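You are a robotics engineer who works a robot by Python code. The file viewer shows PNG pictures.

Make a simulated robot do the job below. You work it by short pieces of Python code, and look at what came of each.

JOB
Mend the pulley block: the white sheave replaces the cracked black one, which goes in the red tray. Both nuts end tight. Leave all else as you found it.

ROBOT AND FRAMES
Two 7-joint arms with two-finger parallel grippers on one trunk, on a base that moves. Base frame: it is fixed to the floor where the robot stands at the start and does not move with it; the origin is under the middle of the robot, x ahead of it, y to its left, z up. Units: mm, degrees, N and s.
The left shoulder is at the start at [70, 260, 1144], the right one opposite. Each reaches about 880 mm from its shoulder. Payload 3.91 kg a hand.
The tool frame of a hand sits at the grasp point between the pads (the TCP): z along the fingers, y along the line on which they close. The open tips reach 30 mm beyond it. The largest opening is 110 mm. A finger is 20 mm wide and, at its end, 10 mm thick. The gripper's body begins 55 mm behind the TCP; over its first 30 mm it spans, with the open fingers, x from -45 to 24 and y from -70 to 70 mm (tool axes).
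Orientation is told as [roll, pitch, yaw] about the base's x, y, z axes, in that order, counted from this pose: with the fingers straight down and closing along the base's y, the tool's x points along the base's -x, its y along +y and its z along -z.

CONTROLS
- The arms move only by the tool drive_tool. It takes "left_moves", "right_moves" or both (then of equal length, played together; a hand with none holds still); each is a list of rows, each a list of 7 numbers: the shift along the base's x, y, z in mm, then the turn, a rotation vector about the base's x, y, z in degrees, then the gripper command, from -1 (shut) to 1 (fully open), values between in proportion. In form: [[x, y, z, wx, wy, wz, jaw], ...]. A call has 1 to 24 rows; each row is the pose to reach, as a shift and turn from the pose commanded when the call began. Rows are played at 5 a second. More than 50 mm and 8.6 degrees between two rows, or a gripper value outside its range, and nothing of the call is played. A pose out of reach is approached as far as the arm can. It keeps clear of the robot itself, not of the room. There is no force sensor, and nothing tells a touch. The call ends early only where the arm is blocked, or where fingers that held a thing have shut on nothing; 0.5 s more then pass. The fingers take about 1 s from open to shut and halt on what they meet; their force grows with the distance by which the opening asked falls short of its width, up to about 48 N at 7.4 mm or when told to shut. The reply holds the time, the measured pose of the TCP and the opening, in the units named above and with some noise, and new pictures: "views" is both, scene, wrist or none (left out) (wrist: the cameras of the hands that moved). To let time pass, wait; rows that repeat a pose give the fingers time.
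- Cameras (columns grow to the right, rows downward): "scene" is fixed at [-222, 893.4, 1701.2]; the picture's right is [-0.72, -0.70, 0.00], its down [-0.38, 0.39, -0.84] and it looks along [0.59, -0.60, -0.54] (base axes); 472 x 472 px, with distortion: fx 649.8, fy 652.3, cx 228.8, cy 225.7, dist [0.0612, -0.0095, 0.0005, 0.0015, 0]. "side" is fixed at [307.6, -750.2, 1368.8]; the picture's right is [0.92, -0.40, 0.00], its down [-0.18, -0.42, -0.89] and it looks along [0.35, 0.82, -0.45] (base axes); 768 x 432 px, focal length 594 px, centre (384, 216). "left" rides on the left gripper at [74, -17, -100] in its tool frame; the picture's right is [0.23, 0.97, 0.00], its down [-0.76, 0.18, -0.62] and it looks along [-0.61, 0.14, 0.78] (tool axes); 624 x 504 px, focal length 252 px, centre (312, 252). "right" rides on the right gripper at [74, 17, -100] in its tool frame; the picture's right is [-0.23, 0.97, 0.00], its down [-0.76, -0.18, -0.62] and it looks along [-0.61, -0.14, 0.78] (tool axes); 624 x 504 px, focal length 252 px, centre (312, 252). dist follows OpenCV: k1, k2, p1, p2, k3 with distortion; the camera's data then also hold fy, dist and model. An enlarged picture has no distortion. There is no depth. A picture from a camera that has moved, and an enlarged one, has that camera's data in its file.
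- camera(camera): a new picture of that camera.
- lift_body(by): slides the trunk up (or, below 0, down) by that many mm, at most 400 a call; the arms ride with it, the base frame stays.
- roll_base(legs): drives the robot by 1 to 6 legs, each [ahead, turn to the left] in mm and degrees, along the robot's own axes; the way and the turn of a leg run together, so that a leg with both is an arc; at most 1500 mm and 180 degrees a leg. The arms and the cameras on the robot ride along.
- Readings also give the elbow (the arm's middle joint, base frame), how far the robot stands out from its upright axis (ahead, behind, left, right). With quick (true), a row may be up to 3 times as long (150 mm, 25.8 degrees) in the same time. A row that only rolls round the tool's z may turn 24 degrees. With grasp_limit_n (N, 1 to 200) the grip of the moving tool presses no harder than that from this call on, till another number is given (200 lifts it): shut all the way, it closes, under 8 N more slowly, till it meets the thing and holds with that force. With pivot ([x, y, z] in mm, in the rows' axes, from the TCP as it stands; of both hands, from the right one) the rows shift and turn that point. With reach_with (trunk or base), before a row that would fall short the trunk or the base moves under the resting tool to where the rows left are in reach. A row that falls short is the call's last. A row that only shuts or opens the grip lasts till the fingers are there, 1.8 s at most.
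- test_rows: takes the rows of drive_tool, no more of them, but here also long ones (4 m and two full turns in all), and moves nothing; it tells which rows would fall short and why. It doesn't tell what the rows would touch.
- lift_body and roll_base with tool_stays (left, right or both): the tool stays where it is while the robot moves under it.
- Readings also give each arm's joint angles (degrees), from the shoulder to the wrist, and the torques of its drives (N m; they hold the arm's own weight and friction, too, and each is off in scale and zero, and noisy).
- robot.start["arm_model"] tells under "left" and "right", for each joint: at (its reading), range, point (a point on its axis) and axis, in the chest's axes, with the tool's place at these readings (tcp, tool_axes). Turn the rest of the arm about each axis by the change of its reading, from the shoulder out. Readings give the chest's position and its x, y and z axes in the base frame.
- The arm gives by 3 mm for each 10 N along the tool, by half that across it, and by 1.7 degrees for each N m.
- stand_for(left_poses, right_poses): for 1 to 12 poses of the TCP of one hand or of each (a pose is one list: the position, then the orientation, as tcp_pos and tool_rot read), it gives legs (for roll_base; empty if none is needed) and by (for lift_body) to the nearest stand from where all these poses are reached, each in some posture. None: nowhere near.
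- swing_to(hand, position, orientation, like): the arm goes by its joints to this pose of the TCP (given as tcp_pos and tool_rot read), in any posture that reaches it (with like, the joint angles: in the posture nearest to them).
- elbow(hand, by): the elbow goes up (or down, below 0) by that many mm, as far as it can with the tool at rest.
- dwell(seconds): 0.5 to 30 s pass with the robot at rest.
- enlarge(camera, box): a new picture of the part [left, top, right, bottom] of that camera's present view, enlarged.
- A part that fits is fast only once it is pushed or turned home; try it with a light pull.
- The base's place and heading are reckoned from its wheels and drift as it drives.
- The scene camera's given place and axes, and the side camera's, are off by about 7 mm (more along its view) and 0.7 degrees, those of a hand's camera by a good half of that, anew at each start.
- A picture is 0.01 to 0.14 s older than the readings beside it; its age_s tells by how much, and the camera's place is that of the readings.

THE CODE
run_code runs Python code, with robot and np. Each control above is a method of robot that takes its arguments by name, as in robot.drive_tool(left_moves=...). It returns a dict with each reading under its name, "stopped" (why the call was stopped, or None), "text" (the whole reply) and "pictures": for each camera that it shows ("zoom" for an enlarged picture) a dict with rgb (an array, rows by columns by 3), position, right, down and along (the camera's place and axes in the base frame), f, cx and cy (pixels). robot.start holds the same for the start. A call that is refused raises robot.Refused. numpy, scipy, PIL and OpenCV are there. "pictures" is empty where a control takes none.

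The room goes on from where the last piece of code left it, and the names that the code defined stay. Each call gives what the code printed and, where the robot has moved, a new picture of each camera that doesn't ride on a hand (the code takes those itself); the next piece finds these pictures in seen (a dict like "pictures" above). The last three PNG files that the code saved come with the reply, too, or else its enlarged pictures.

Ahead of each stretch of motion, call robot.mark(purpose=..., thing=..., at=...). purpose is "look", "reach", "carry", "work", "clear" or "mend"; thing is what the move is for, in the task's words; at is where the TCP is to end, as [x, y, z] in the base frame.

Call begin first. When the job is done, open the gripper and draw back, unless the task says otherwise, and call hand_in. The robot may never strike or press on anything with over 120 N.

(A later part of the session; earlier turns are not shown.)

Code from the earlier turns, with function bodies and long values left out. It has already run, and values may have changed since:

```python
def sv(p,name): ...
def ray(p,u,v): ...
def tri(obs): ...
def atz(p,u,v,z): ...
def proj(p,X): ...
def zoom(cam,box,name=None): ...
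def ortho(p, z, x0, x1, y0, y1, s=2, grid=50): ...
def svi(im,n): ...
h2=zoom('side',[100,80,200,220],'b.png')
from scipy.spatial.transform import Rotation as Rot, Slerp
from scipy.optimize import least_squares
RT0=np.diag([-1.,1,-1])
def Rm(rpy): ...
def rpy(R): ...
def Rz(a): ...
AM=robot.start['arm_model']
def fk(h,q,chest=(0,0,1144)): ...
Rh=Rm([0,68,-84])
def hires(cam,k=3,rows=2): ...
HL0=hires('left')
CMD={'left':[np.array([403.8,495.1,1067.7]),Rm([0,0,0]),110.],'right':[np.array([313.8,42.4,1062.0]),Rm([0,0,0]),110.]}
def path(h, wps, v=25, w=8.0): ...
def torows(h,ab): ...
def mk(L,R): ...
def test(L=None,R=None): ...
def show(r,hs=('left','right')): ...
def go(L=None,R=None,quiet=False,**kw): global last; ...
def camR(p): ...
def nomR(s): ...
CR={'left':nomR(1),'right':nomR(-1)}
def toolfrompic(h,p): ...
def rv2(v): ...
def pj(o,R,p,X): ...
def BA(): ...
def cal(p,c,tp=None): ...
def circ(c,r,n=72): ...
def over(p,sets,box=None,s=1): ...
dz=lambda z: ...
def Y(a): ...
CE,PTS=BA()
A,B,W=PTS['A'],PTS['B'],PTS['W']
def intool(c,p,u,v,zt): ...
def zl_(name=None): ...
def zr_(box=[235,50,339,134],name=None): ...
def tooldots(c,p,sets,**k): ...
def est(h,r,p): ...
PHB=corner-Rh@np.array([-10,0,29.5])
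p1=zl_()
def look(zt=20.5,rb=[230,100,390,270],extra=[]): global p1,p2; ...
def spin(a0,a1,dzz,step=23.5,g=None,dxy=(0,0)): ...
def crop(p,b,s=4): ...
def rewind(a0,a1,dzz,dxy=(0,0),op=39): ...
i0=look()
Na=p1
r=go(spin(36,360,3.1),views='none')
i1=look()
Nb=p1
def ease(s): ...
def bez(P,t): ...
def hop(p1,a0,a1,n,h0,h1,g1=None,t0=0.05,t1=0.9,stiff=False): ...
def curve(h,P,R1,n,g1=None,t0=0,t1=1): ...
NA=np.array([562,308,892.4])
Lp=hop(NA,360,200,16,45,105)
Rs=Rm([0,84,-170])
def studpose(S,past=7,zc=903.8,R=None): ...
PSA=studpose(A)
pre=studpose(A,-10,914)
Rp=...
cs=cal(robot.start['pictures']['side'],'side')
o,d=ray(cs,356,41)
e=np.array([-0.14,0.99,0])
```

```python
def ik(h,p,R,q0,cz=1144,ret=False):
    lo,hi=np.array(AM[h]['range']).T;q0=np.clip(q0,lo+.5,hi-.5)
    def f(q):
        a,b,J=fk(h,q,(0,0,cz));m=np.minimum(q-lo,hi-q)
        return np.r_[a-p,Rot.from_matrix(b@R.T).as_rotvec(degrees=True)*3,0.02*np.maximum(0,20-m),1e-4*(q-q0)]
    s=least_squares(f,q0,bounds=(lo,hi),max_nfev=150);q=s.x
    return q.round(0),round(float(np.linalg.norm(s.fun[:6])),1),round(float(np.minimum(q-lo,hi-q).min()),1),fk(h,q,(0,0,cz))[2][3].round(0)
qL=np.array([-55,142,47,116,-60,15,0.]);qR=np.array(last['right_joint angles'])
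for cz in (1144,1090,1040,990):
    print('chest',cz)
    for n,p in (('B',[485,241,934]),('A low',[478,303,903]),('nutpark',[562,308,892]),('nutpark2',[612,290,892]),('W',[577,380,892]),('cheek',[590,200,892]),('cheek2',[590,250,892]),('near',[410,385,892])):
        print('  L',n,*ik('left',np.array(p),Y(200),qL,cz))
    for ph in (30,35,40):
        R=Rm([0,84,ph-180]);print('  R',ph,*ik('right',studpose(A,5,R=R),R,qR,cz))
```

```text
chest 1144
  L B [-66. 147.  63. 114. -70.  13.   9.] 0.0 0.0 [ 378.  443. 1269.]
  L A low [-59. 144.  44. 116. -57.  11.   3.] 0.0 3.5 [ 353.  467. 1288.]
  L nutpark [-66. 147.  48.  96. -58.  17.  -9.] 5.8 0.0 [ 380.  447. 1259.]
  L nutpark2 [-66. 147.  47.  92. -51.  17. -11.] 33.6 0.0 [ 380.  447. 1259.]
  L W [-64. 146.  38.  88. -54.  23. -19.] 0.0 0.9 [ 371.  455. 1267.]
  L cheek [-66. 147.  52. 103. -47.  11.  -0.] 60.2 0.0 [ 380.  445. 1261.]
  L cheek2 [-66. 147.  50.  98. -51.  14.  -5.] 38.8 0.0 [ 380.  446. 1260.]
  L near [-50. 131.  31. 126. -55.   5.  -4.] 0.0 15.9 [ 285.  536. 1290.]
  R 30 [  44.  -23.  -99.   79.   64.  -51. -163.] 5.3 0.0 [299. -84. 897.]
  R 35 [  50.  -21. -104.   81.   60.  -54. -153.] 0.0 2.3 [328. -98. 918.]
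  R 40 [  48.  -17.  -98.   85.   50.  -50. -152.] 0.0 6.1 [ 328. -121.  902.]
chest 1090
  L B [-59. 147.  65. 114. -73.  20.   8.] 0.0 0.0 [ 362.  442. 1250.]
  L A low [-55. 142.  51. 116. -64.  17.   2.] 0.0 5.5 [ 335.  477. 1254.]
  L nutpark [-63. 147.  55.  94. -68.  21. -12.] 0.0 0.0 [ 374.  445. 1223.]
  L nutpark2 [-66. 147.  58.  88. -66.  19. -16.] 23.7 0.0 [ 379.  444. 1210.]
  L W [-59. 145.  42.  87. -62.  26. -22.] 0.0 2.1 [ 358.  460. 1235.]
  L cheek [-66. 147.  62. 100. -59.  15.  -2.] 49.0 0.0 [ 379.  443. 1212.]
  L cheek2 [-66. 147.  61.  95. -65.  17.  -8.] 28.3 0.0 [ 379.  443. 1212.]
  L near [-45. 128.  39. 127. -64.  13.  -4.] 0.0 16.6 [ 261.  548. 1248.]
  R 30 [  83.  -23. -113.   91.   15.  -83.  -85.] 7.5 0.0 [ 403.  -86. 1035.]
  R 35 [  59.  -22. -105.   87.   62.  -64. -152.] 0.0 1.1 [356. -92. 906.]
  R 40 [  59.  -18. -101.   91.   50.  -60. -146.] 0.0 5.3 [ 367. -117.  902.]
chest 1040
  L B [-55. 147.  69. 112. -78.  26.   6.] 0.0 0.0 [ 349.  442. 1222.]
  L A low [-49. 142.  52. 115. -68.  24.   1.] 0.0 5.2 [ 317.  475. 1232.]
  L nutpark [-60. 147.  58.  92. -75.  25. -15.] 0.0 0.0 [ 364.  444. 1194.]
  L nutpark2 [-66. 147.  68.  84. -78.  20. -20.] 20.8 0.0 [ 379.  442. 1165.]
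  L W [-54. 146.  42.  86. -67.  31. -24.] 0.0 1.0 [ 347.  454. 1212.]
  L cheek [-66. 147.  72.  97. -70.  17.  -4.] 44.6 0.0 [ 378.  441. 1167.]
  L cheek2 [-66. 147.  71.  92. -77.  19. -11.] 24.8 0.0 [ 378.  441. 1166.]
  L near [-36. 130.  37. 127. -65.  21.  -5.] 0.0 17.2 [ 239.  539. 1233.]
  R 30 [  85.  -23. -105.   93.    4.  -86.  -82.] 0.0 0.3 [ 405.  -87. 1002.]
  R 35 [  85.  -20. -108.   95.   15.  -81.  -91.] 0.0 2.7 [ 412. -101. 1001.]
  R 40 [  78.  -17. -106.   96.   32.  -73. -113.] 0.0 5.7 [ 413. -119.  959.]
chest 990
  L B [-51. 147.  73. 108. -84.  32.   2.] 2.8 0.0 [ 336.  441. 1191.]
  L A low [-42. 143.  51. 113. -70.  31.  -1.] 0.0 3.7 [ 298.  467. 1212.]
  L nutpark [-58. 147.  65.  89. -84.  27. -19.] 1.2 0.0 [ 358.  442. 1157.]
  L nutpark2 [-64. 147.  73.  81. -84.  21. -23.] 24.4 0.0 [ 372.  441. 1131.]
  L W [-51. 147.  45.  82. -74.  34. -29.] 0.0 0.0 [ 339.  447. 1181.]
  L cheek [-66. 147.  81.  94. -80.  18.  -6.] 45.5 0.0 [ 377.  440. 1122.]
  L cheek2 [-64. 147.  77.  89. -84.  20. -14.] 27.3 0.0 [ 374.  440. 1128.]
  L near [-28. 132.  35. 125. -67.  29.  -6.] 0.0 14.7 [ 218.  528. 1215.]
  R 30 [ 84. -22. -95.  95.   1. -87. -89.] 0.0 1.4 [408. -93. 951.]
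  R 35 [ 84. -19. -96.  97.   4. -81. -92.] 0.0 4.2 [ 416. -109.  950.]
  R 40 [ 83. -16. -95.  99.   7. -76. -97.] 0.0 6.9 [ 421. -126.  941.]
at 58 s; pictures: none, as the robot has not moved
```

```python
qL2=np.array([120,25,-115,112,-70,15,0.])
print(fk('left',[125,37,-135,116,-60,15,0])[0],fk('left',[-55,143,45,116,-60,15,0])[0])
for cz in (1144,1200,1090):
    print('chest',cz)
    for n,p in (('A',[478,303,934]),('B',[485,241,934]),('A low',[478,303,903]),('A high',[478,303,1000]),('nutpark',[562,308,892]),('nutpark2',[612,290,892]),('W',[577,380,892]),('W hi',[577,380,960]),('cheek',[590,200,892]),('tray',[520,0,895]),('tray hi',[520,0,970]),('near',[410,385,892])):
        print('  L',n,*ik('left',np.array(p),Y(200),qL2,cz))
print(robot.swing_to.__doc__)
```

```text
[478.79035061 312.74120286 934.07233587] [478.82289518 312.69691948 934.11504916]
chest 1144
  L A [ 121.   39. -128.  116.  -65.   14.    2.] 0.0 19.2 [ 344.  480. 1288.]
  L B [ 118.   31. -123.  115.  -64.   15.   10.] 0.0 20.0 [ 375.  433. 1290.]
  L A low [ 116.   40. -127.  115.  -64.   10.    2.] 0.0 20.0 [ 354.  482. 1264.]
  L A high [ 131.   38. -129.  115.  -66.   23.    1.] 0.0 17.7 [ 319.  474. 1335.]
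  L nutpark [ 111.   33. -127.   94.  -64.   16.  -11.] 0.0 20.0 [ 386.  445. 1246.]
  L nutpark2 [ 108.   25. -127.   79.  -64.   22.  -17.] 0.0 19.8 [ 410.  400. 1236.]
  L W [ 111.   38. -128.   85.  -66.   18.  -24.] 0.0 18.1 [ 370.  474. 1236.]
  L W hi [ 119.   37. -131.   86.  -69.   25.  -25.] 0.0 14.9 [ 357.  467. 1283.]
  L cheek [ 108.   18. -123.   85.  -64.   19.   -4.] 0.0 20.0 [ 424.  355. 1241.]
  L tray [ 107.   -3. -116.   86.  -64.   19.   20.] 0.0 19.5 [ 433.  209. 1244.]
  L tray hi [ 117.   -3. -116.   87.  -64.   28.   21.] 0.0 19.7 [ 411.  210. 1303.]
  L near [ 120.   56. -130.  126.  -69.    4.   -5.] 0.0 15.1 [ 278.  562. 1240.]
chest 1200
  L A [ 112.   40. -126.  115.  -64.    7.    1.] 0.0 20.0 [ 361.  483. 1298.]
  L B [ 110.   32. -122.  113.  -64.    7.    9.] 0.0 20.0 [ 392.  435. 1298.]
  L A low [ 107.   40. -124.  113.  -64.    3.   -0.] 0.0 20.1 [ 368.  484. 1271.]
  L A high [ 123.   39. -128.  116.  -65.   15.    2.] 0.0 19.0 [ 340.  480. 1351.]
  L nutpark [ 103.   33. -124.   91.  -63.   10.  -13.] 0.0 21.2 [ 396.  446. 1257.]
  L nutpark2 [ 101.   25. -126.   76.  -62.   17.  -18.] 0.0 21.5 [ 419.  400. 1251.]
  L W [ 103.   38. -127.   83.  -63.   14.  -25.] 0.0 20.4 [ 379.  474. 1253.]
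  L W hi [ 112.   38. -129.   86.  -66.   19.  -24.] 0.0 17.6 [ 367.  473. 1301.]
  L cheek [ 101.   18. -122.   82.  -63.   14.   -6.] 0.0 21.1 [ 434.  354. 1253.]
  L tray [ 100.   -4. -116.   83.  -64.   13.   18.] 0.0 19.1 [ 442.  206. 1252.]
  L tray hi [ 110.   -3. -116.   87.  -64.   21.   21.] 0.0 19.6 [ 428.  210. 1315.]
  L near [ 109.   57. -128.  123.  -66.   -3.   -8.] 0.0 18.2 [ 292.  562. 1256.]
chest 1090
  L A [ 129.   38. -129.  116.  -66.   22.    2.] 0.0 18.0 [ 324.  475. 1272.]
  L B [ 127.   30. -125.  115.  -64.   22.   10.] 0.0 20.0 [ 353.  429. 1278.]
  L A low [ 125.   39. -128.  116.  -65.   17.    2.] 0.0 18.7 [ 336.  479. 1250.]
  L A high [ 138.   36. -130.  113.  -68.   31.   -1.] 0.0 16.3 [ 297.  464. 1315.]
  L nutpark [ 118.   32. -129.   94.  -66.   22.  -11.] 0.0 18.3 [ 373.  441. 1231.]
  L nutpark2 [ 115.   25. -129.   79.  -66.   27.  -17.] 0.0 17.8 [ 400.  395. 1220.]
  L W [ 118.   37. -131.   86.  -68.   23.  -24.] 0.0 15.6 [ 359.  469. 1219.]
  L W hi [ 126.   34. -134.   84.  -72.   31.  -27.] 0.0 12.4 [ 345.  455. 1263.]
  L cheek [ 115.   18. -126.   86.  -64.   26.   -3.] 0.0 20.0 [ 411.  350. 1230.]
  L tray [ 114.   -3. -116.   87.  -64.   26.   21.] 0.0 19.7 [ 418.  210. 1233.]
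  L tray hi [ 124.   -4. -116.   86.  -64.   36.   20.] 0.0 19.4 [ 390.  208. 1288.]
  L near [ 130.   56. -132.  127.  -71.   13.   -4.] 0.0 12.7 [ 262.  559. 1224.]
None
at 58 s; pictures: none, as the robot has not moved
```

```python
def simswing(h,q0,q1):
    a=fk(h,q0)[0];b=fk(h,q1)[0]
    for s in np.linspace(0,1,11):
        p,R,J=fk(h,q0+(q1-q0)*s);t=np.clip((p-a)@(b-a)/max((b-a)@(b-a),1e-6),0,1)
        print(round(s,1),p.round(0),rpy(R).round(0),'dev',round(np.linalg.norm(p-a-t*(b-a))),'elbow',J[3].round(0))
q0=ik('left',np.array([405,395,1010]),Y(200),np.array([-40,125,35,127,-60,15,0.]))[0];print(q0)
q1=ik('left',np.array([485,241,1020]),Y(30),np.array([130,30,-125,115,-65,25,-160.]))[0];print(q1)
simswing('left',q0,q1)
q1=ik('left',np.array([470,300,1010]),Y(100),np.array([130,30,-125,115,-65,25,-100.]))[0];print(q1)
simswing('left',q0,q1)
print('spindle top',tri([(cal(HL0,'left',(np.array([403.6,495.5,1067.6]),RT0)),950,802),(cal(h2,'side'),630,112)]))
```

```text
[-31. 130.  33. 127. -65.  23.  -6.]
[ 133.   29. -129.  114.  -61.   28. -160.]
0.0 [ 405.  394. 1011.] [  -0.    0. -160.] dev 0 elbow [ 224.  539. 1350.]
0.1 [ 382.  452. 1015.] [   7.    2. -162.] dev 63 elbow [ 148.  583. 1327.]
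0.2 [364. 474. 993.] [  16.    5. -168.] dev 92 elbow [  97.  616. 1274.]
0.3 [362. 459. 961.] [  25.   10. -177.] dev 92 elbow [  81.  634. 1206.]
0.4 [378. 413. 935.] [ 32.  18. 169.] dev 82 elbow [ 102.  638. 1144.]
0.5 [401. 349. 924.] [ 34.  30. 151.] dev 92 elbow [ 154.  628. 1103.]
0.6 [421. 282. 928.] [ 26.  39. 126.] dev 96 elbow [ 222.  604. 1095.]
0.7 [432. 228. 940.] [10. 41. 94.] dev 95 elbow [ 289.  570. 1126.]
0.8 [442. 201. 954.] [-3. 32. 65.] dev 88 elbow [ 337.  526. 1189.]
0.9 [459. 206. 976.] [-6. 17. 45.] dev 63 elbow [ 354.  476. 1273.]
1.0 [ 483.  244. 1020.] [ 0.  0. 31.] dev 0 elbow [ 334.  422. 1364.]
[ 133.   38. -129.  117.  -66.   24.  -97.]
0.0 [ 405.  394. 1011.] [  -0.    0. -160.] dev 0 elbow [ 224.  539. 1350.]
0.1 [ 381.  455. 1017.] [   5.    2. -156.] dev 65 elbow [ 149.  580. 1332.]
0.2 [360. 481. 998.] [  14.    2. -156.] dev 99 elbow [  96.  612. 1285.]
0.3 [354. 473. 966.] [  23.    2. -160.] dev 104 elbow [  75.  631. 1223.]
0.4 [365. 437. 937.] [  31.    4. -169.] dev 94 elbow [  89.  639. 1163.]
0.5 [386. 382. 921.] [ 37.   9. 179.] dev 92 elbow [ 131.  634. 1121.]
0.6 [407. 325. 920.] [ 38.  15. 164.] dev 99 elbow [ 191.  618. 1108.]
0.7 [423. 278. 929.] [ 32.  19. 146.] dev 98 elbow [ 253.  592. 1129.]
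0.8 [436. 255. 943.] [ 22.  19. 126.] dev 89 elbow [ 302.  558. 1182.]
0.9 [453. 262. 968.] [ 10.  13. 110.] dev 61 elbow [ 324.  518. 1258.]
1.0 [ 473.  299. 1012.] [ -1.   0. 100.] dev 0 elbow [ 312.  474. 1343.]
spindle top (array([492. , 521.9, 982.2]), [0.1, 0.1])
at 58 s; pictures: none, as the robot has not moved
```

```python
NA=np.array([410,388,892.6])
Lp=hop(NA,360,200,16,45,105)
for ph,th in ((36,6),(38,6),(40,6),(42,6)):
    Rs=Rm([0,90-th,ph-180])
    pre=studpose(A,-12,913)
    Rp=[(PHB,Rh,40)]+[(a,b,40-16*i/14) for i,(a,b,c) in enumerate(curve('right',[PHB+[0,-10,40],pre+[-12,-18,30],pre],Rs,15,t0=0.15))]
    print(ph,test(Lp+[Lp[-1]]*2,Rp+[(studpose(A,6),Rs,30),(studpose(A+[0,8,0],6),Rs,30)]))
```

```text
36 right hand would fall short: row 18 (row 18: the arm would meet the robot's body; short by 6.0 mm and 0.0 degrees; the last pose is in reach with the trunk moved by -50.0 mm; with reach_with the robot looks for a place from which the rows are in reach)
38 every row is in reach
40 every row is in reach
42 every row is in reach
at 58 s; pictures: scene, side
```

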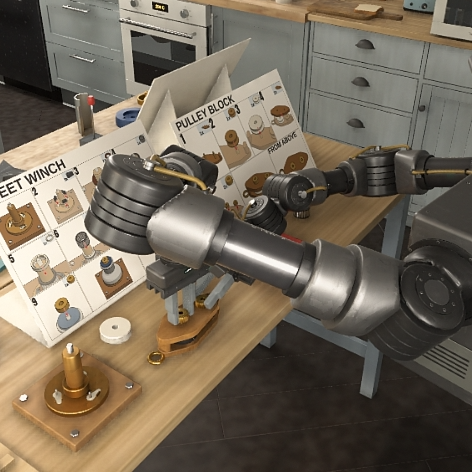

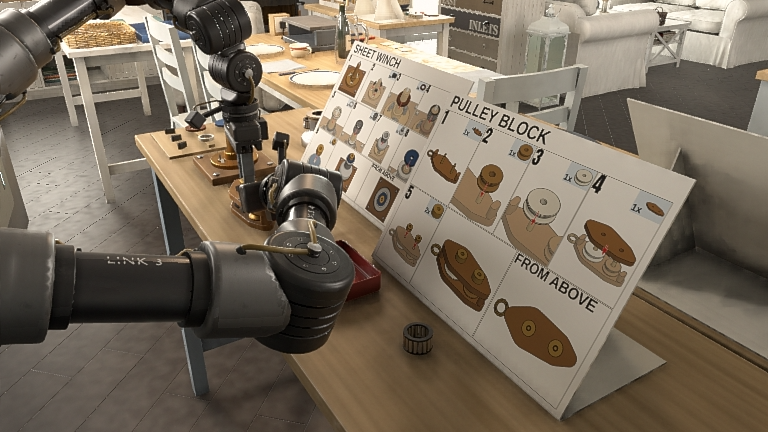

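```python
def fingerpts(p,R,g):
    P=[]
    for s in (-1,1):
        for z in np.arange(-55,30.1,2.5):
            t,w=(10,10) if z>3 else (16,11.5)
            for x in (-w,0,w):
                for y in (0,t/2,t):P.append([x,s*(g/2+y),z])
    return np.array(P)@R.T+p
def dcyl(P,c,r,z0,z1):
    a=np.linalg.norm(P[:,:2]-c[:2],axis=1)-r;b=np.maximum(P[:,2]-z1,z0-P[:,2])
    return np.min(np.where((a<0)&(b<0),np.maximum(a,b),np.hypot(np.maximum(a,0),np.maximum(b,0))))
Rs=Rm([0,84,37-180]);pre=studpose(A,-12,913)
Rp=[(PHB,Rh,40)]+[(a,b,40-18*i/14) for i,(a,b,c) in enumerate(curve('right',[PHB+[0,-10,45],pre+[-12,-12,30],pre],Rs,15,t0=0.15))]
cl=[round(dcyl(fingerpts(*w),B,14,902,914.5),1) for w in Rp];print(cl)
assert min(cl)>4
robot.mark(purpose='carry',thing='first nut',at=list(map(float,NA)))
Lp=[tuple(CMD['left'])]+hop(NA,360,200,15,45,105)
r=go(Lp,Rp,views='none');print(r['right_elbow'],r['chest position'])
p1=zl_();HR5=hires('right');sv(HR5,'b.png')
p=zoom('scene',[135,275,255,395]);svi(np.hstack([p1['rgb'][:472],p['rgb']]),'a.png')
```

```text
[np.float64(6.0), np.float64(5.7), np.float64(4.7), np.float64(7.9), np.float64(12.9), np.float64(17.3), np.float64(20.4), np.float64(22.5), np.float64(23.4), np.float64(22.7), np.float64(21.2), np.float64(17.8), np.float64(14.5), np.float64(12.7), np.float64(12.4), np.float64(13.0)]
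Traceback (most recent call last):
  File "code34", line 18, in <module>
    r=go(Lp,Rp,views='none');print(r['right_elbow'],r['chest position'])
  File "code9", line 54, in go
    r=robot.drive_tool(**mk(L,R),views='none',**kw) if False else robot.drive_tool(**mk(L,R),**kw)
                                                                  ~~~~~~~~~~~~~~~~^^^^^^^^^^^^^^^^
Refused: row 3 steps farther than a row can; nothing moved
at 58 s; pictures: scene, side
```

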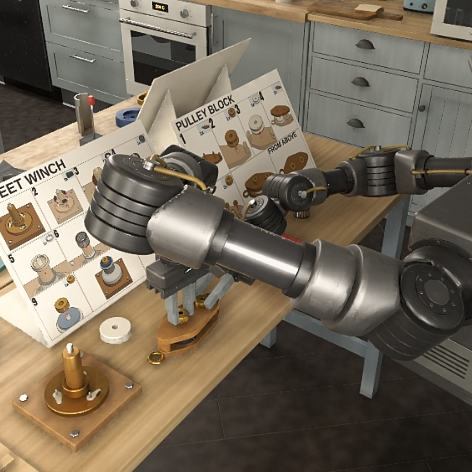

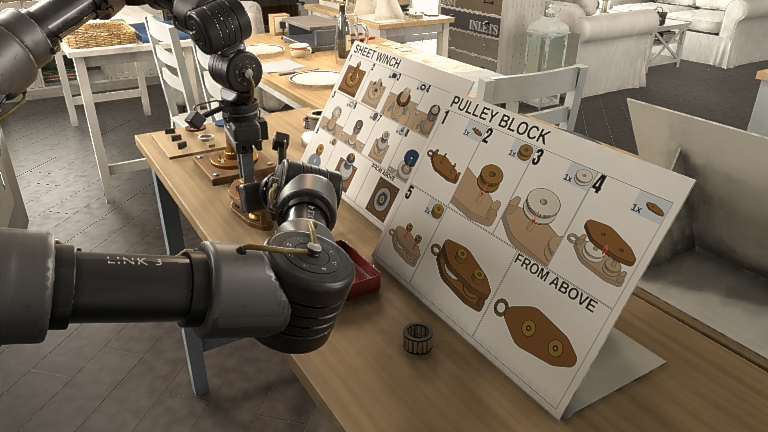

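```python
robot.mark(purpose='carry',thing='first nut',at=list(map(float,NA)))
Lp=hop(NA,360,270,16,45,105)
r=go(Lp,Rp,views='none');print(r['right_elbow'],r['chest position'])
p1=zl_();HR5=hires('right');sv(HR5,'b.png')
p=zoom('scene',[135,275,255,395]);svi(np.hstack([p1['rgb'][:472],p['rgb']]),'a.png')
```

```text
t 61.6 stopped: None
  left cmd [410.  388.  892.6] [  0.   0. -90.] | meas [407.3, 387.5, 894.7] [0.0, 0.0, -89.8] w 26.3 
     q [-53.8, 126.3, 39.5, 126.8, -62.1, 5.0, 65.2] tau [14.71, 5.19, 8.65, -0.76, -0.01, -0.04, -0.18]
  right cmd [446.5 278.7 926. ] [   0.   84. -143.] | meas [446.9, 279.6, 927.0] [0.4, 83.8, -142.6] w 21.9 
     q [53.2, -19.0, -107.0, 87.7, 62.5, -58.0, -153.6] tau [15.97, -10.24, 6.89, 3.52, 0.68, 0.88, -0.1]
[343.1, -108.9, 927.9] [-0.4, 1.0, 1144.0]
at 62 s; pictures: scene, side, b.png, a.png
```

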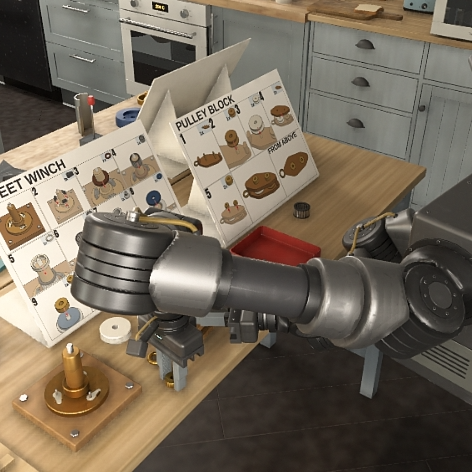

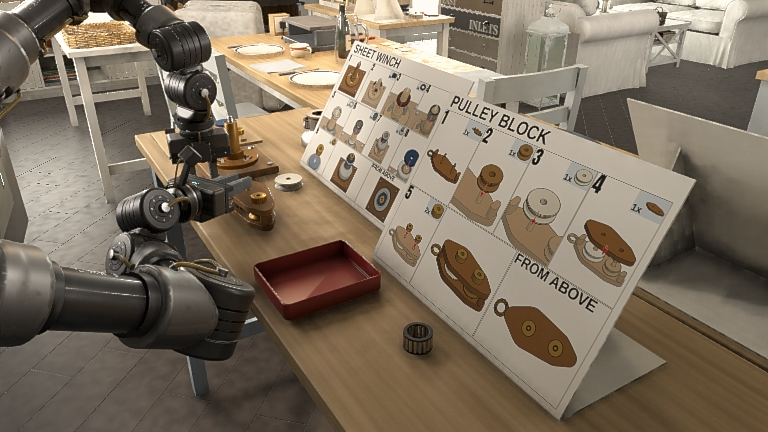

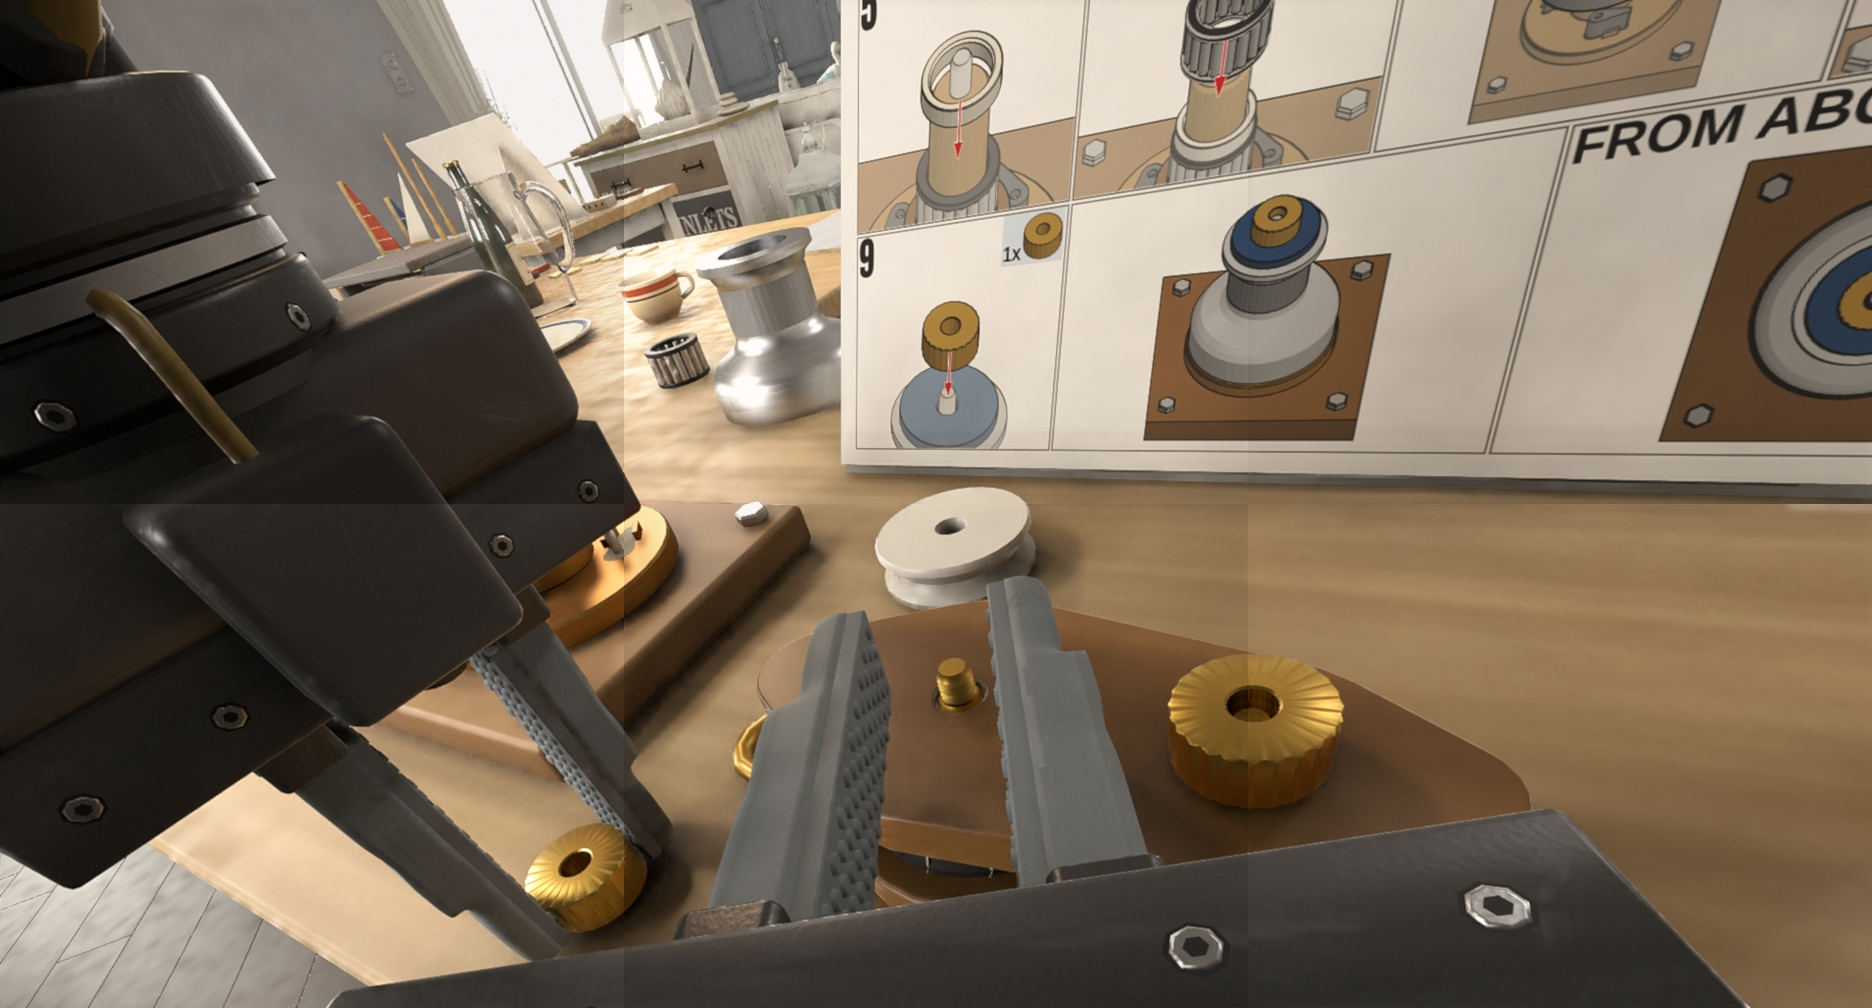

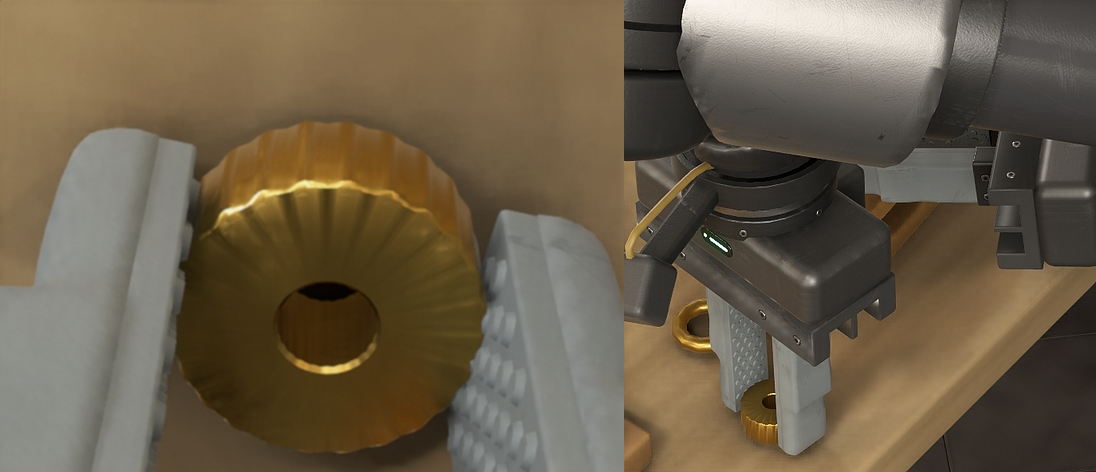

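```python
E=est('right',r,HR5);print(E[0],rpy(E[1]),est('left',r,p1)[0])
cR=cal(HR5,'right',E)
print('W',atz(cR,949.5,526,877.5),'b2',atz(cR,751,511,882.2),'B',atz(cR,1254,703,914.5),'stud top',atz(cR,953,667,910.5),'hole',atz(cR,960,694,902.5),'nutA',atz(cR,574,862,872))
q=zoom('side',[205,160,325,245]);p=zoom('right',[268,185,372,269])
svi(np.hstack([p['rgb'][:432],over(cal(q,'side'),[circ(B,14,24),circ(W,28.5,24),circ(A-dz(4),3,8)])]),'a.png')
```

```text
[446.74149658 278.56011452 927.33544687] [   0.75862513   83.79129817 -142.2079713 ] [407.21921202 387.13593915 894.41148212]
W [575.3791491  378.61538714 877.5       ] b2 [558.38486803 467.46566304 882.2       ] B [484.63663936 239.92731594 914.5       ] stud top [477.72331023 300.90872819 910.5       ] hole [477.8706002  301.11371051 902.5       ] nutA [407.9909238 389.3237516 872.       ]
at 62 s; pictures: a.png
```

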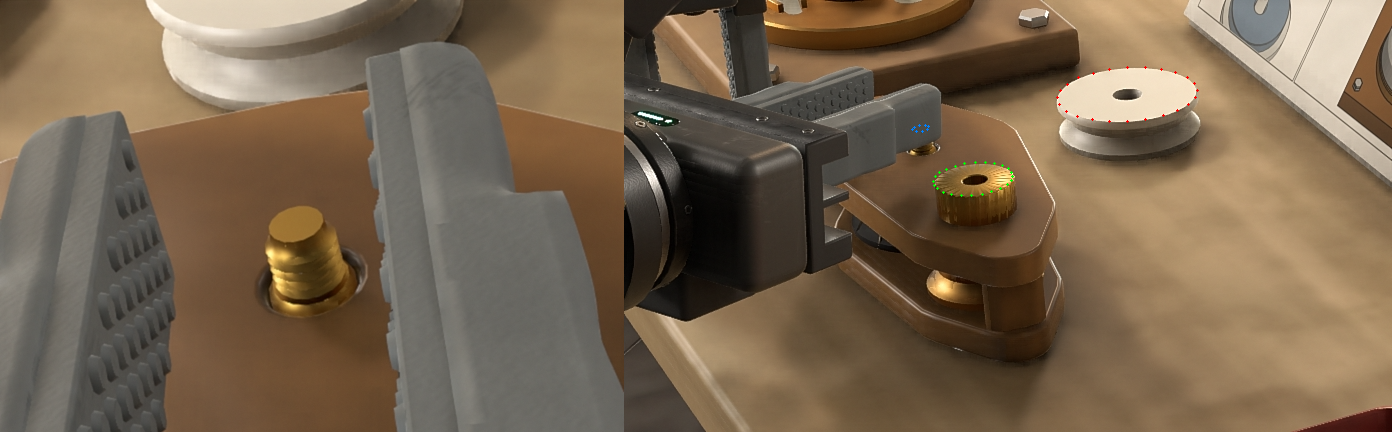

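```python
PSA=CMD['right'][0]+studpose([477.8,301.1],6,903.9)-E[0];print(PSA)
p0,R_,_=CMD['left']
robot.mark(purpose='clear',thing='first nut',at=[405,395,1080])
Lp=[(p0,R_,40)]+curve('left',[p0+dz(40),[405,395,1080]],Y(215),8,g1=44,t0=0.12)
p0=CMD['right'][0]
Rp=curve('right',[p0+(PSA-p0)*[.8,.8,.3],PSA],Rs,7,g1=18)
r=go(Lp,Rp,views='none')
q=zoom('side',[205,160,325,245]);p=zoom('right',[268,185,372,269])
svi(np.hstack([p['rgb'][:432],q['rgb']]),'a.png')
cR=cal(p,'right',est('right',r,p))
q0=np.array(r['left_joint angles'])
q1=ik('left',np.array([485,241,1085]),Y(35),np.array([130,30,-125,115,-65,25,-160.]))[0];print(q1)
simswing('left',q0,q1)
```

```text
[459.77504474 287.77442465 915.62217037]
t 64.3 stopped: None
  left cmd [ 405.  395. 1080.] [   0.    0. -145.] | meas [404.8, 395.4, 1079.8] [-0.1, 0.0, -145.0] w 43.8 
     q [-23.5, 131.9, 36.3, 122.7, -71.8, 34.0, 5.0] tau [12.18, 7.76, 8.93, -4.06, -0.08, -0.03, -0.08]
  right cmd [459.8 287.8 915.6] [  -0.   84. -143.] | meas [459.1, 287.8, 917.8] [0.5, 83.8, -142.5] w 18.8 
     q [53.6, -19.2, -106.5, 83.8, 56.7, -56.3, -147.2] tau [16.16, -9.89, 6.94, 4.0, 0.89, 0.85, -0.06]
[ 140.   27. -129.  110.  -64.   37. -159.]
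0.0 [ 404.  394. 1081.] [  -0.    0. -145.] dev 0 elbow [ 199.  529. 1379.]
0.1 [ 379.  454. 1080.] [   9.   -0. -149.] dev 65 elbow [ 124.  577. 1345.]
0.2 [ 362.  478. 1054.] [  20.    1. -157.] dev 98 elbow [  79.  613. 1284.]
0.3 [ 364.  466. 1018.] [  31.    6. -169.] dev 104 elbow [  71.  633. 1213.]
0.4 [384. 422. 990.] [ 40.  15. 176.] dev 97 elbow [ 100.  638. 1150.]
0.5 [411. 358. 979.] [ 41.  28. 157.] dev 102 elbow [ 159.  628. 1114.]
0.6 [432. 291. 984.] [ 33.  39. 131.] dev 100 elbow [ 229.  603. 1115.]
0.7 [444. 235. 997.] [16. 42. 99.] dev 93 elbow [ 294.  566. 1154.]
0.8 [ 452.  205. 1012.] [ 1. 33. 69.] dev 85 elbow [ 334.  520. 1223.]
0.9 [ 466.  207. 1035.] [-4. 18. 49.] dev 60 elbow [ 341.  467. 1310.]
1.0 [ 485.  242. 1081.] [ 1.  0. 35.] dev 0 elbow [ 309.  410. 1398.]
at 64 s; pictures: scene, side, a.png
```

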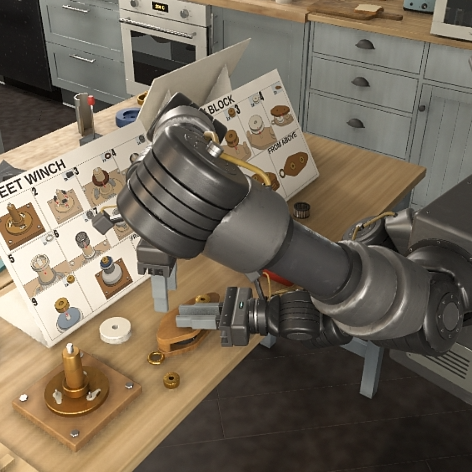

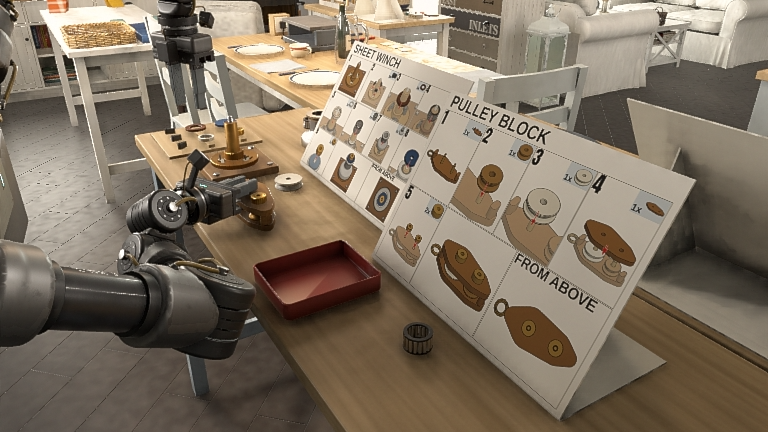

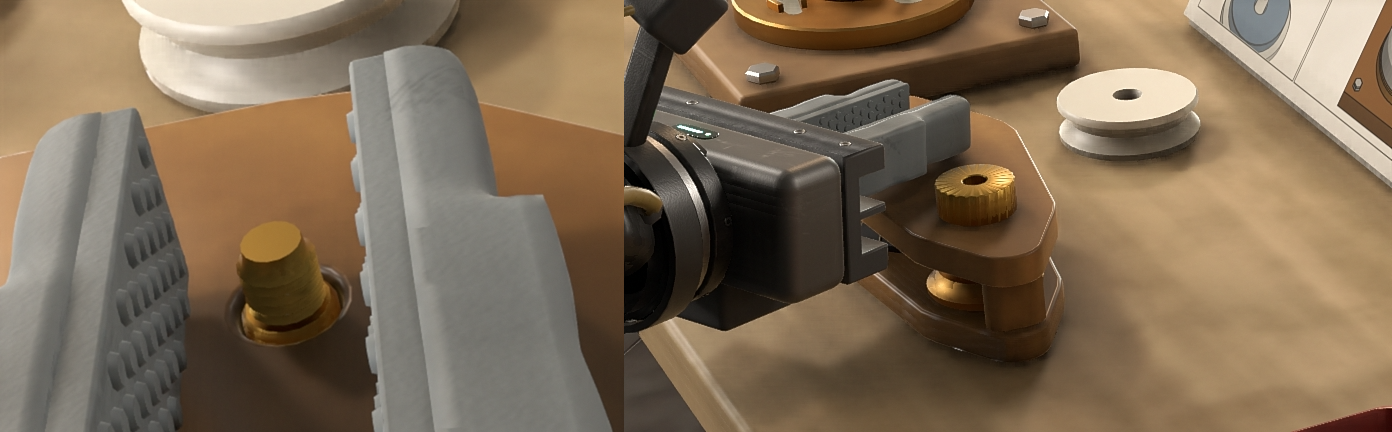

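```python
PSA=PSA+[0,0,-0.5]
robot.mark(purpose='reach',thing='bare stud, to steady the pulley block',at=list(map(float,PSA)))
r=go(None,[(PSA,Rs,14),(PSA,Rs,0)],views='none',grasp_limit_n=35)
q=zoom('side',[205,160,325,245]);p=zoom('right',[268,185,372,269])
svi(np.hstack([p['rgb'][:432],q['rgb']]),'a.png')
assert 3<r['right_grip_width']<9
robot.mark(purpose='reach',thing='second nut',at=[485.2,241.4,934.5])
try:
    r=robot.swing_to(hand='left',position=[490,320,1085],orientation=[0,0,36],like=[140,38,-133,110,-68,36,-165])
    CMD['left']=[np.array([490.,320,1085]),Y(36),44];last=r;show(r);print(r['text'])
except robot.Refused as e: print('refused',e)
```

```text
t 65.5 stopped: None
  right cmd [459.8 287.8 915.1] [   0.   84. -143.] | meas [459.2, 289.2, 916.7] [0.4, 83.8, -142.6] w 6.6 
     q [53.5, -19.1, -106.5, 83.7, 56.5, -56.1, -147.0] tau [15.74, -7.91, 6.5, 3.36, 1.04, 0.36, -0.06]
refused it found no way there; nothing moved
at 66 s; pictures: scene, side, a.png
```

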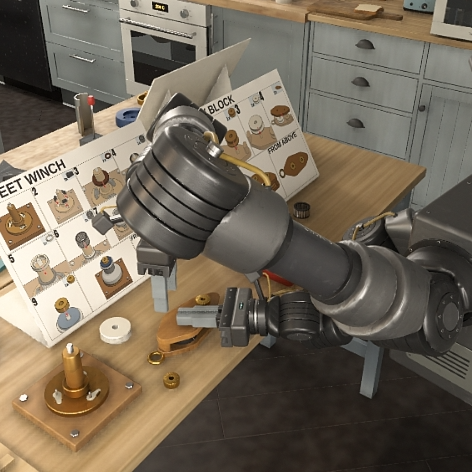

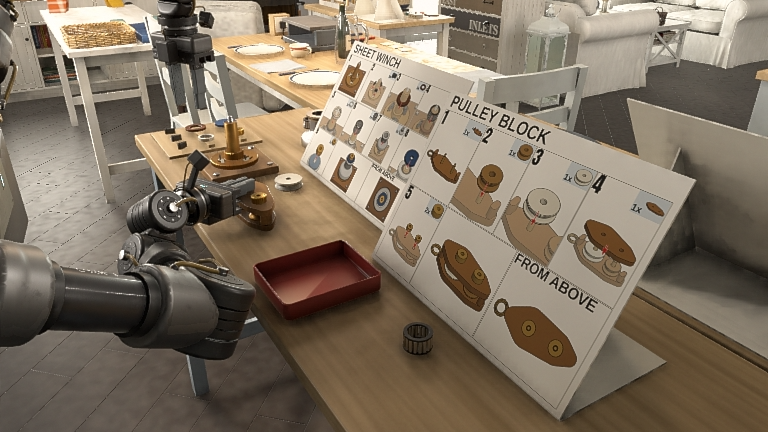

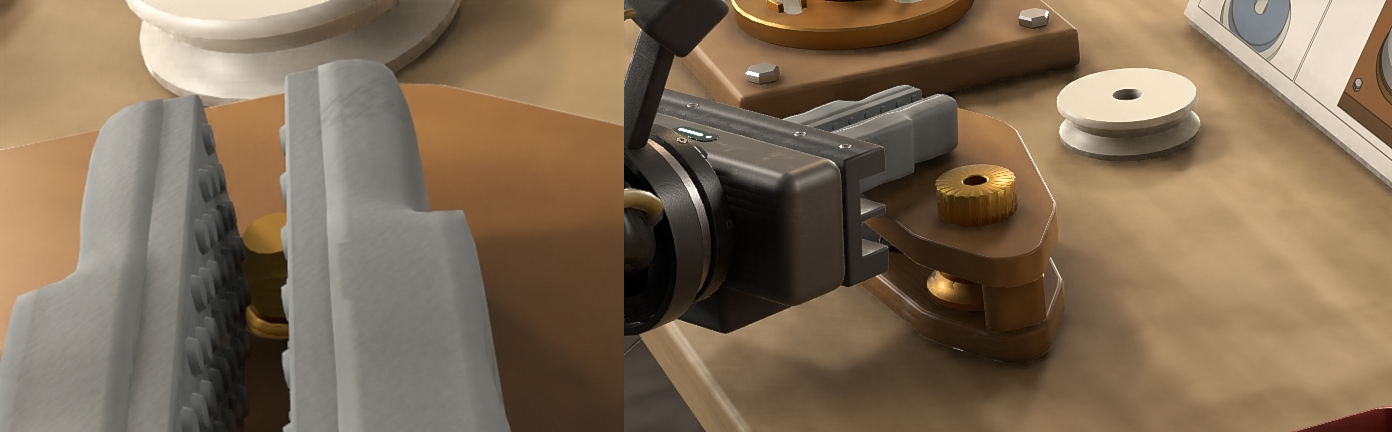

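```python
def handpts(p,R,g,h):
    s=-1 if h=='left' else 1
    P=[[x,y,z] for x in (-24,24) for y in (-62,-30,0,30,62) for z in (-55,-80,-105)]+[[-45,y,z] for y in (-22,22) for z in (-75,-105)]
    P+=[[x,y*(g/2+12),z] for x in (-10,10) for y in (-1,1) for z in (30,0,-30)]
    P+=[np.array([84,19*s,-113])+CR[h]@np.array([a,b,c])*13 for a in (-1,1) for b in (-1,1) for c in (-1,1)]
    P+=[[45*np.cos(a),45*np.sin(a),z] for a in np.arange(0,6.28,.785) for z in (-130,-190,-230)]
    return np.array(P)@R.T+p
from scipy.spatial.distance import cdist
RP_=handpts(PSA,Rs,7,'right');q0=np.array(last['left_joint angles']);a=fk('left',q0)[0];res=[]
for x in (400,440,480):
  for y in (320,360,400,440):
    for z in (990,1020,1050,1120,1160,1200):
        q1,e,m,_=ik('left',np.array([x,y,z]),Y(60),np.array([130,45,-125,115,-65,25,-150.]))
        if e>.1 or m<5: continue
        b=np.array([x,y,z]);zm=1e9;dv=0;c1=1e9;c2=1e9;Ln=0;pp=a;tl=0
        for s in np.linspace(0,1,21):
            p,R,J=fk('left',q0+(q1-q0)*s);t=np.clip((p-a)@(b-a)/((b-a)@(b-a)),0,1);H=handpts(p,R,44,'left')
            zm=min(zm,p[2]);dv=max(dv,np.linalg.norm(p-a-t*(b-a)));c1=min(c1,cdist(H,RP_).min());c2=min(c2,dcyl(H,np.array([492,522]),15,860,983));Ln+=np.linalg.norm(p-pp);pp=p;tl=max(tl,np.degrees(np.arccos(min(1,-R[2,2]))))
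        res.append((round(min(a[2],z)-zm),(x,y,z),q1.tolist(),round(zm),round(dv),round(c1),round(c2),round(Ln+np.linalg.norm(b-[485,241,935])),round(tl)))
for k in sorted([k for k in res if k[0]<50],key=lambda k:k[7])[:25]:print(k)
```

```text
(45, (400, 320, 990), [135.0, 46.0, -129.0, 133.0, -67.0, 19.0, -130.0], 945, 127, 7, 89, 573, 36)
(49, (440, 320, 990), [133.0, 43.0, -129.0, 124.0, -67.0, 20.0, -136.0], 941, 130, 7, 71, 576, 38)
at 66 s; pictures: none, as the robot has not moved
```

```python
from scipy.optimize import minimize
lo,hi=np.array(AM['left']['range']).T
def ev(q1):
    b,Rb,_=fk('left',q1);zm=1e9;c1=c2=1e9;Ln=0;pp=a;Rp_=fk('left',q0)[1];rot=0;tl=0
    for s in np.linspace(0,1,13)[1:]:
        p,R,J=fk('left',q0+(q1-q0)*s);H=handpts(p,R,44,'left')
        zm=min(zm,p[2]);c1=min(c1,cdist(H,RP_).min());c2=min(c2,dcyl(H,np.array([492,522]),15,860,983));Ln+=np.linalg.norm(p-pp);pp=p
        rot+=np.degrees(Rot.from_matrix(R@Rp_.T).magnitude());Rp_=R;tl=max(tl,np.degrees(np.arccos(min(1,-R[2,2]))))
    Ln+=np.linalg.norm(b-[485,241,980]);rot+=np.degrees(Rot.from_matrix(Y(36)@Rb.T).magnitude())
    return min(a[2],b[2])-zm,c1,c2,Ln,rot,tl
def cost(q1):
    sk,c1,c2,Ln,rot,tl=ev(q1)
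    return Ln+rot+2*tl+20*max(0,sk-38)+10*max(0,70-c1)+10*max(0,70-c2)
bd=[(100,160),(15,68),(-138,-60),(60,135),(-80,0),(-30,90),(-160,30)]
s=minimize(cost,[130,55,-120,120,-70,35,-140],bounds=bd,method='Powell',options=dict(maxfev=2500,xtol=.3,ftol=1e-4))
q1=s.x;print(q1.round(1),np.round(ev(q1)));simswing('left',q0,q1)
```

```text
[ 119.9   67.9 -101.6  119.   -43.9   34.4  -81.8] [ 32.  74.  91. 499. 217.  57.]
0.0 [ 404.  394. 1081.] [  -0.    0. -145.] dev 0 elbow [ 199.  529. 1379.]
0.1 [ 388.  439. 1093.] [   7.    2. -145.] dev 49 elbow [ 135.  561. 1366.]
0.2 [ 374.  467. 1090.] [  16.    3. -147.] dev 80 elbow [  83.  588. 1334.]
0.3 [ 368.  477. 1078.] [  25.    5. -151.] dev 90 elbow [  51.  610. 1290.]
0.4 [ 374.  469. 1062.] [  34.    8. -157.] dev 83 elbow [  40.  626. 1241.]
0.5 [ 391.  445. 1051.] [  42.   14. -164.] dev 61 elbow [  51.  635. 1196.]
0.6 [ 412.  409. 1049.] [  47.   22. -173.] dev 36 elbow [  79.  639. 1164.]
0.7 [ 433.  366. 1056.] [ 48.  31. 176.] dev 34 elbow [ 118.  636. 1149.]
0.8 [ 450.  321. 1071.] [ 44.  41. 162.] dev 28 elbow [ 160.  629. 1155.]
0.9 [ 461.  282. 1090.] [ 33.  48. 144.] dev 15 elbow [ 197.  616. 1181.]
1.0 [ 467.  254. 1109.] [ 16.  50. 121.] dev 0 elbow [ 221.  599. 1224.]
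at 66 s; pictures: none, as the robot has not moved
```

```python
q1=np.array([121,66,-104,119,-46,34,-110.]);print(np.round(ev(q1)))
b,Rb,_=fk('left',q1);Rb=Rot.from_matrix(Rb).as_matrix();print(b,rpy(Rb))
assert ev(q1)[0]<46 and ev(q1)[1]>55
robot.mark(purpose='reach',thing='second nut',at=[485.2,241.4,934.5])
try:
    r=robot.swing_to(hand='left',position=list(map(float,b)),orientation=list(map(float,rpy(Rb))),like=list(map(float,q1)))
    CMD['left']=[b,Rb,44];last=r;show(r);print(r['text'])
except robot.Refused as e: print('refused',e)
```

```text
[ 42.  55.  86. 491. 214.  55.]
[ 465.31366037  252.63782952 1094.4168811 ] [-14.72497361  46.39421529  79.54271097]
Traceback (most recent call last):
  File "code41", line 3, in <module>
    assert ev(q1)[0]<46 and ev(q1)[1]>55
           ^^^^^^^^^^^^^^^^^^^^^^^^^^^^^
AssertionError
at 66 s; pictures: none, as the robot has not moved
```

```python
q1=np.array([120,67.5,-102,119,-44,34.5,-85.]);print(np.round(ev(q1)))
b,Rb,_=fk('left',q1);Rb=Rot.from_matrix(Rb).as_matrix();print(b,rpy(Rb))
assert ev(q1)[0]<46 and ev(q1)[1]>60
robot.mark(purpose='reach',thing='second nut',at=[485.2,241.4,934.5])
try:
    r=robot.swing_to(hand='left',position=list(map(float,b)),orientation=list(map(float,rpy(Rb))),like=list(map(float,q1)))
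    CMD['left']=[b,Rb,44];last=r;show(r);print(r['text'])
except robot.Refused as e: print('refused',e)
```

```text
[ 34.  70.  89. 498. 216.  57.]
[ 466.17242651  252.2580618  1106.76431833] [ 12.03863331  50.38441448 115.90280513]
t 70.6 stopped: None
  left cmd [ 466.2  252.3 1106.8] [ 12.   50.4 115.9] | meas [466.5, 252.1, 1106.1] [12.2, 50.5, 115.9] w 43.8 
     q [116.8, 67.5, -97.4, 118.7, -46.2, 34.5, -85.3] tau [13.49, -4.93, 12.18, -2.45, 2.01, 0.04, -0.11]
  right cmd [459.8 287.8 915.1] [   0.   84. -143.] | meas [459.3, 288.9, 916.7] [0.4, 83.8, -142.6] w 6.6 
     q [53.5, -19.1, -106.5, 83.6, 56.6, -56.1, -147.1] tau [16.43, -10.14, 6.19, 3.91, 0.9, 0.56, -0.06]
t: 70.6
left_tcp_pos: [466.5, 252.1, 1106.1]
left_tool_rot: [12.2, 50.5, 115.9]
left_grip_width: 43.8
left_joint angles: [116.8, 67.5, -97.4, 118.7, -46.2, 34.5, -85.3]
left_joint torques: [13.49, -4.93, 12.18, -2.45, 2.01, 0.04, -0.11]
left_elbow: [225.0, 598.9, 1219.3]
right_tcp_pos: [459.3, 288.9, 916.7]
right_tool_rot: [0.4, 83.8, -142.6]
right_grip_width: 6.6
right_joint angles: [53.5, -19.1, -106.5, 83.6, 56.6, -56.1, -147.1]
right_joint torques: [16.43, -10.14, 6.19, 3.91, 0.9, 0.56, -0.06]
right_elbow: [345.3, -107.9, 930.2]
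trunk travel left (down, up): [-654.0, 286.0]
robot x, y, heading: [-1.1, -0.3, 0.2]
stands out: [519.0, 284.0, 670.0, 332.0]
chest position: [1.0, 0.0, 1143.6]
chest axes: [[1.0, 0.0, -0.0002], [0.0, 1.0, -0.0001], [0.0002, 0.0001, 1.0]]
at 71 s; pictures: scene, side
```

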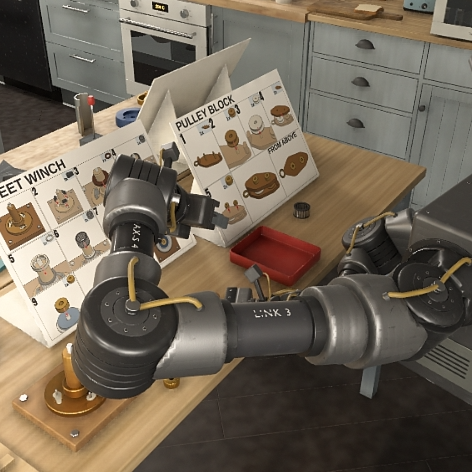

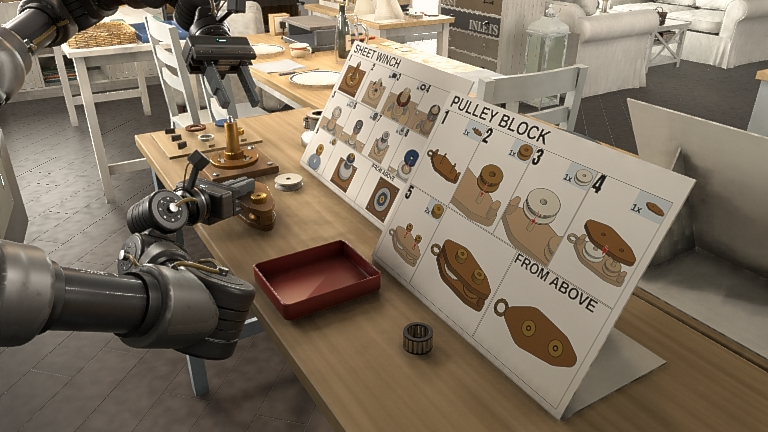

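```python
def cube(p,R,h):
    s=-1 if h=='left' else 1;g=np.linspace(-13,13,5)
    return np.array([np.array([84,19*s,-113])+CR[h]@np.array([a,b,c]) for a in g for b in g for c in g])@R.T+p
cr=cube(PSA+dz(1.5),Rs,'right');pB=np.array([485.2,241.4,934.5]);fr=fingerpts(PSA+dz(1.5),Rs,6.6)
body=np.array([[x,y,z] for x in np.linspace(-24,24,5) for y in np.linspace(-63,63,13) for z in np.linspace(-105,-55,6)])
for yw in list(range(20,60,10))+list(range(90,330,30))+[330,340,350,360]:
    print(yw,round(cdist(cube(pB,Y(yw),'left'),cr).min()),round(cdist(body@Y(yw).T+pB,cr).min()),round(cdist(fingerpts(pB,Y(yw),36),fr).min(),1),end=' | ')
Lp=curve('left',[[482,243,1060],[485.2,241.4,1020],[485.2,241.4,955]],Y(30),16,g1=38,t1=0.82)
print(test(Lp+[(pB,Y(30),38)]+[(pB,Y(30+k),28) for k in (60,120,180,240,300,310)]))
r=go(Lp,views='none');print(r['left_elbow'])
p1=zl_();HL6=hires('left');E=est('left',r,p1);print(E[0])
svi(over(cal(HL6,'left',E),[circ(B,14,36),circ(W,28.5,36),[PTS[k] for k in PTS]]),'b.png')
svi(tooldots('left',p1,[circ([0,0,40.5],14,36),circ([0,0,40.5],4.5,16)]),'a.png')
```

```text
20 8 57 3.4 | 30 15 56 3.3 | 40 29 51 1.6 | 50 44 41 2.3 | 90 93 13 3.6 | 120 120 17 17.5 | 150 140 25 15.3 | 180 152 50 4.3 | 210 148 56 3.3 | 240 129 31 2.4 | 270 101 13 3.6 | 300 68 17 17.5 | 330 28 25 15.3 | 340 16 35 11.0 | 350 10 44 7.1 | 360 8 50 4.3 | every row is in reach
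t 74.3 stopped: None
  left cmd [485.2 241.4 955. ] [ 0.  0. 30.] | meas [483.6, 241.8, 955.2] [0.1, 0.2, 30.0] w 37.7 
     q [118.7, 32.1, -118.9, 114.6, -68.6, 16.8, -160.5] tau [19.4, -1.63, 10.23, -1.98, 0.04, -0.01, -0.09]
[373.7, 437.4, 1294.5]
[484.34083425 241.34732466 955.60520194]
at 74 s; pictures: scene, side, b.png, a.png
```

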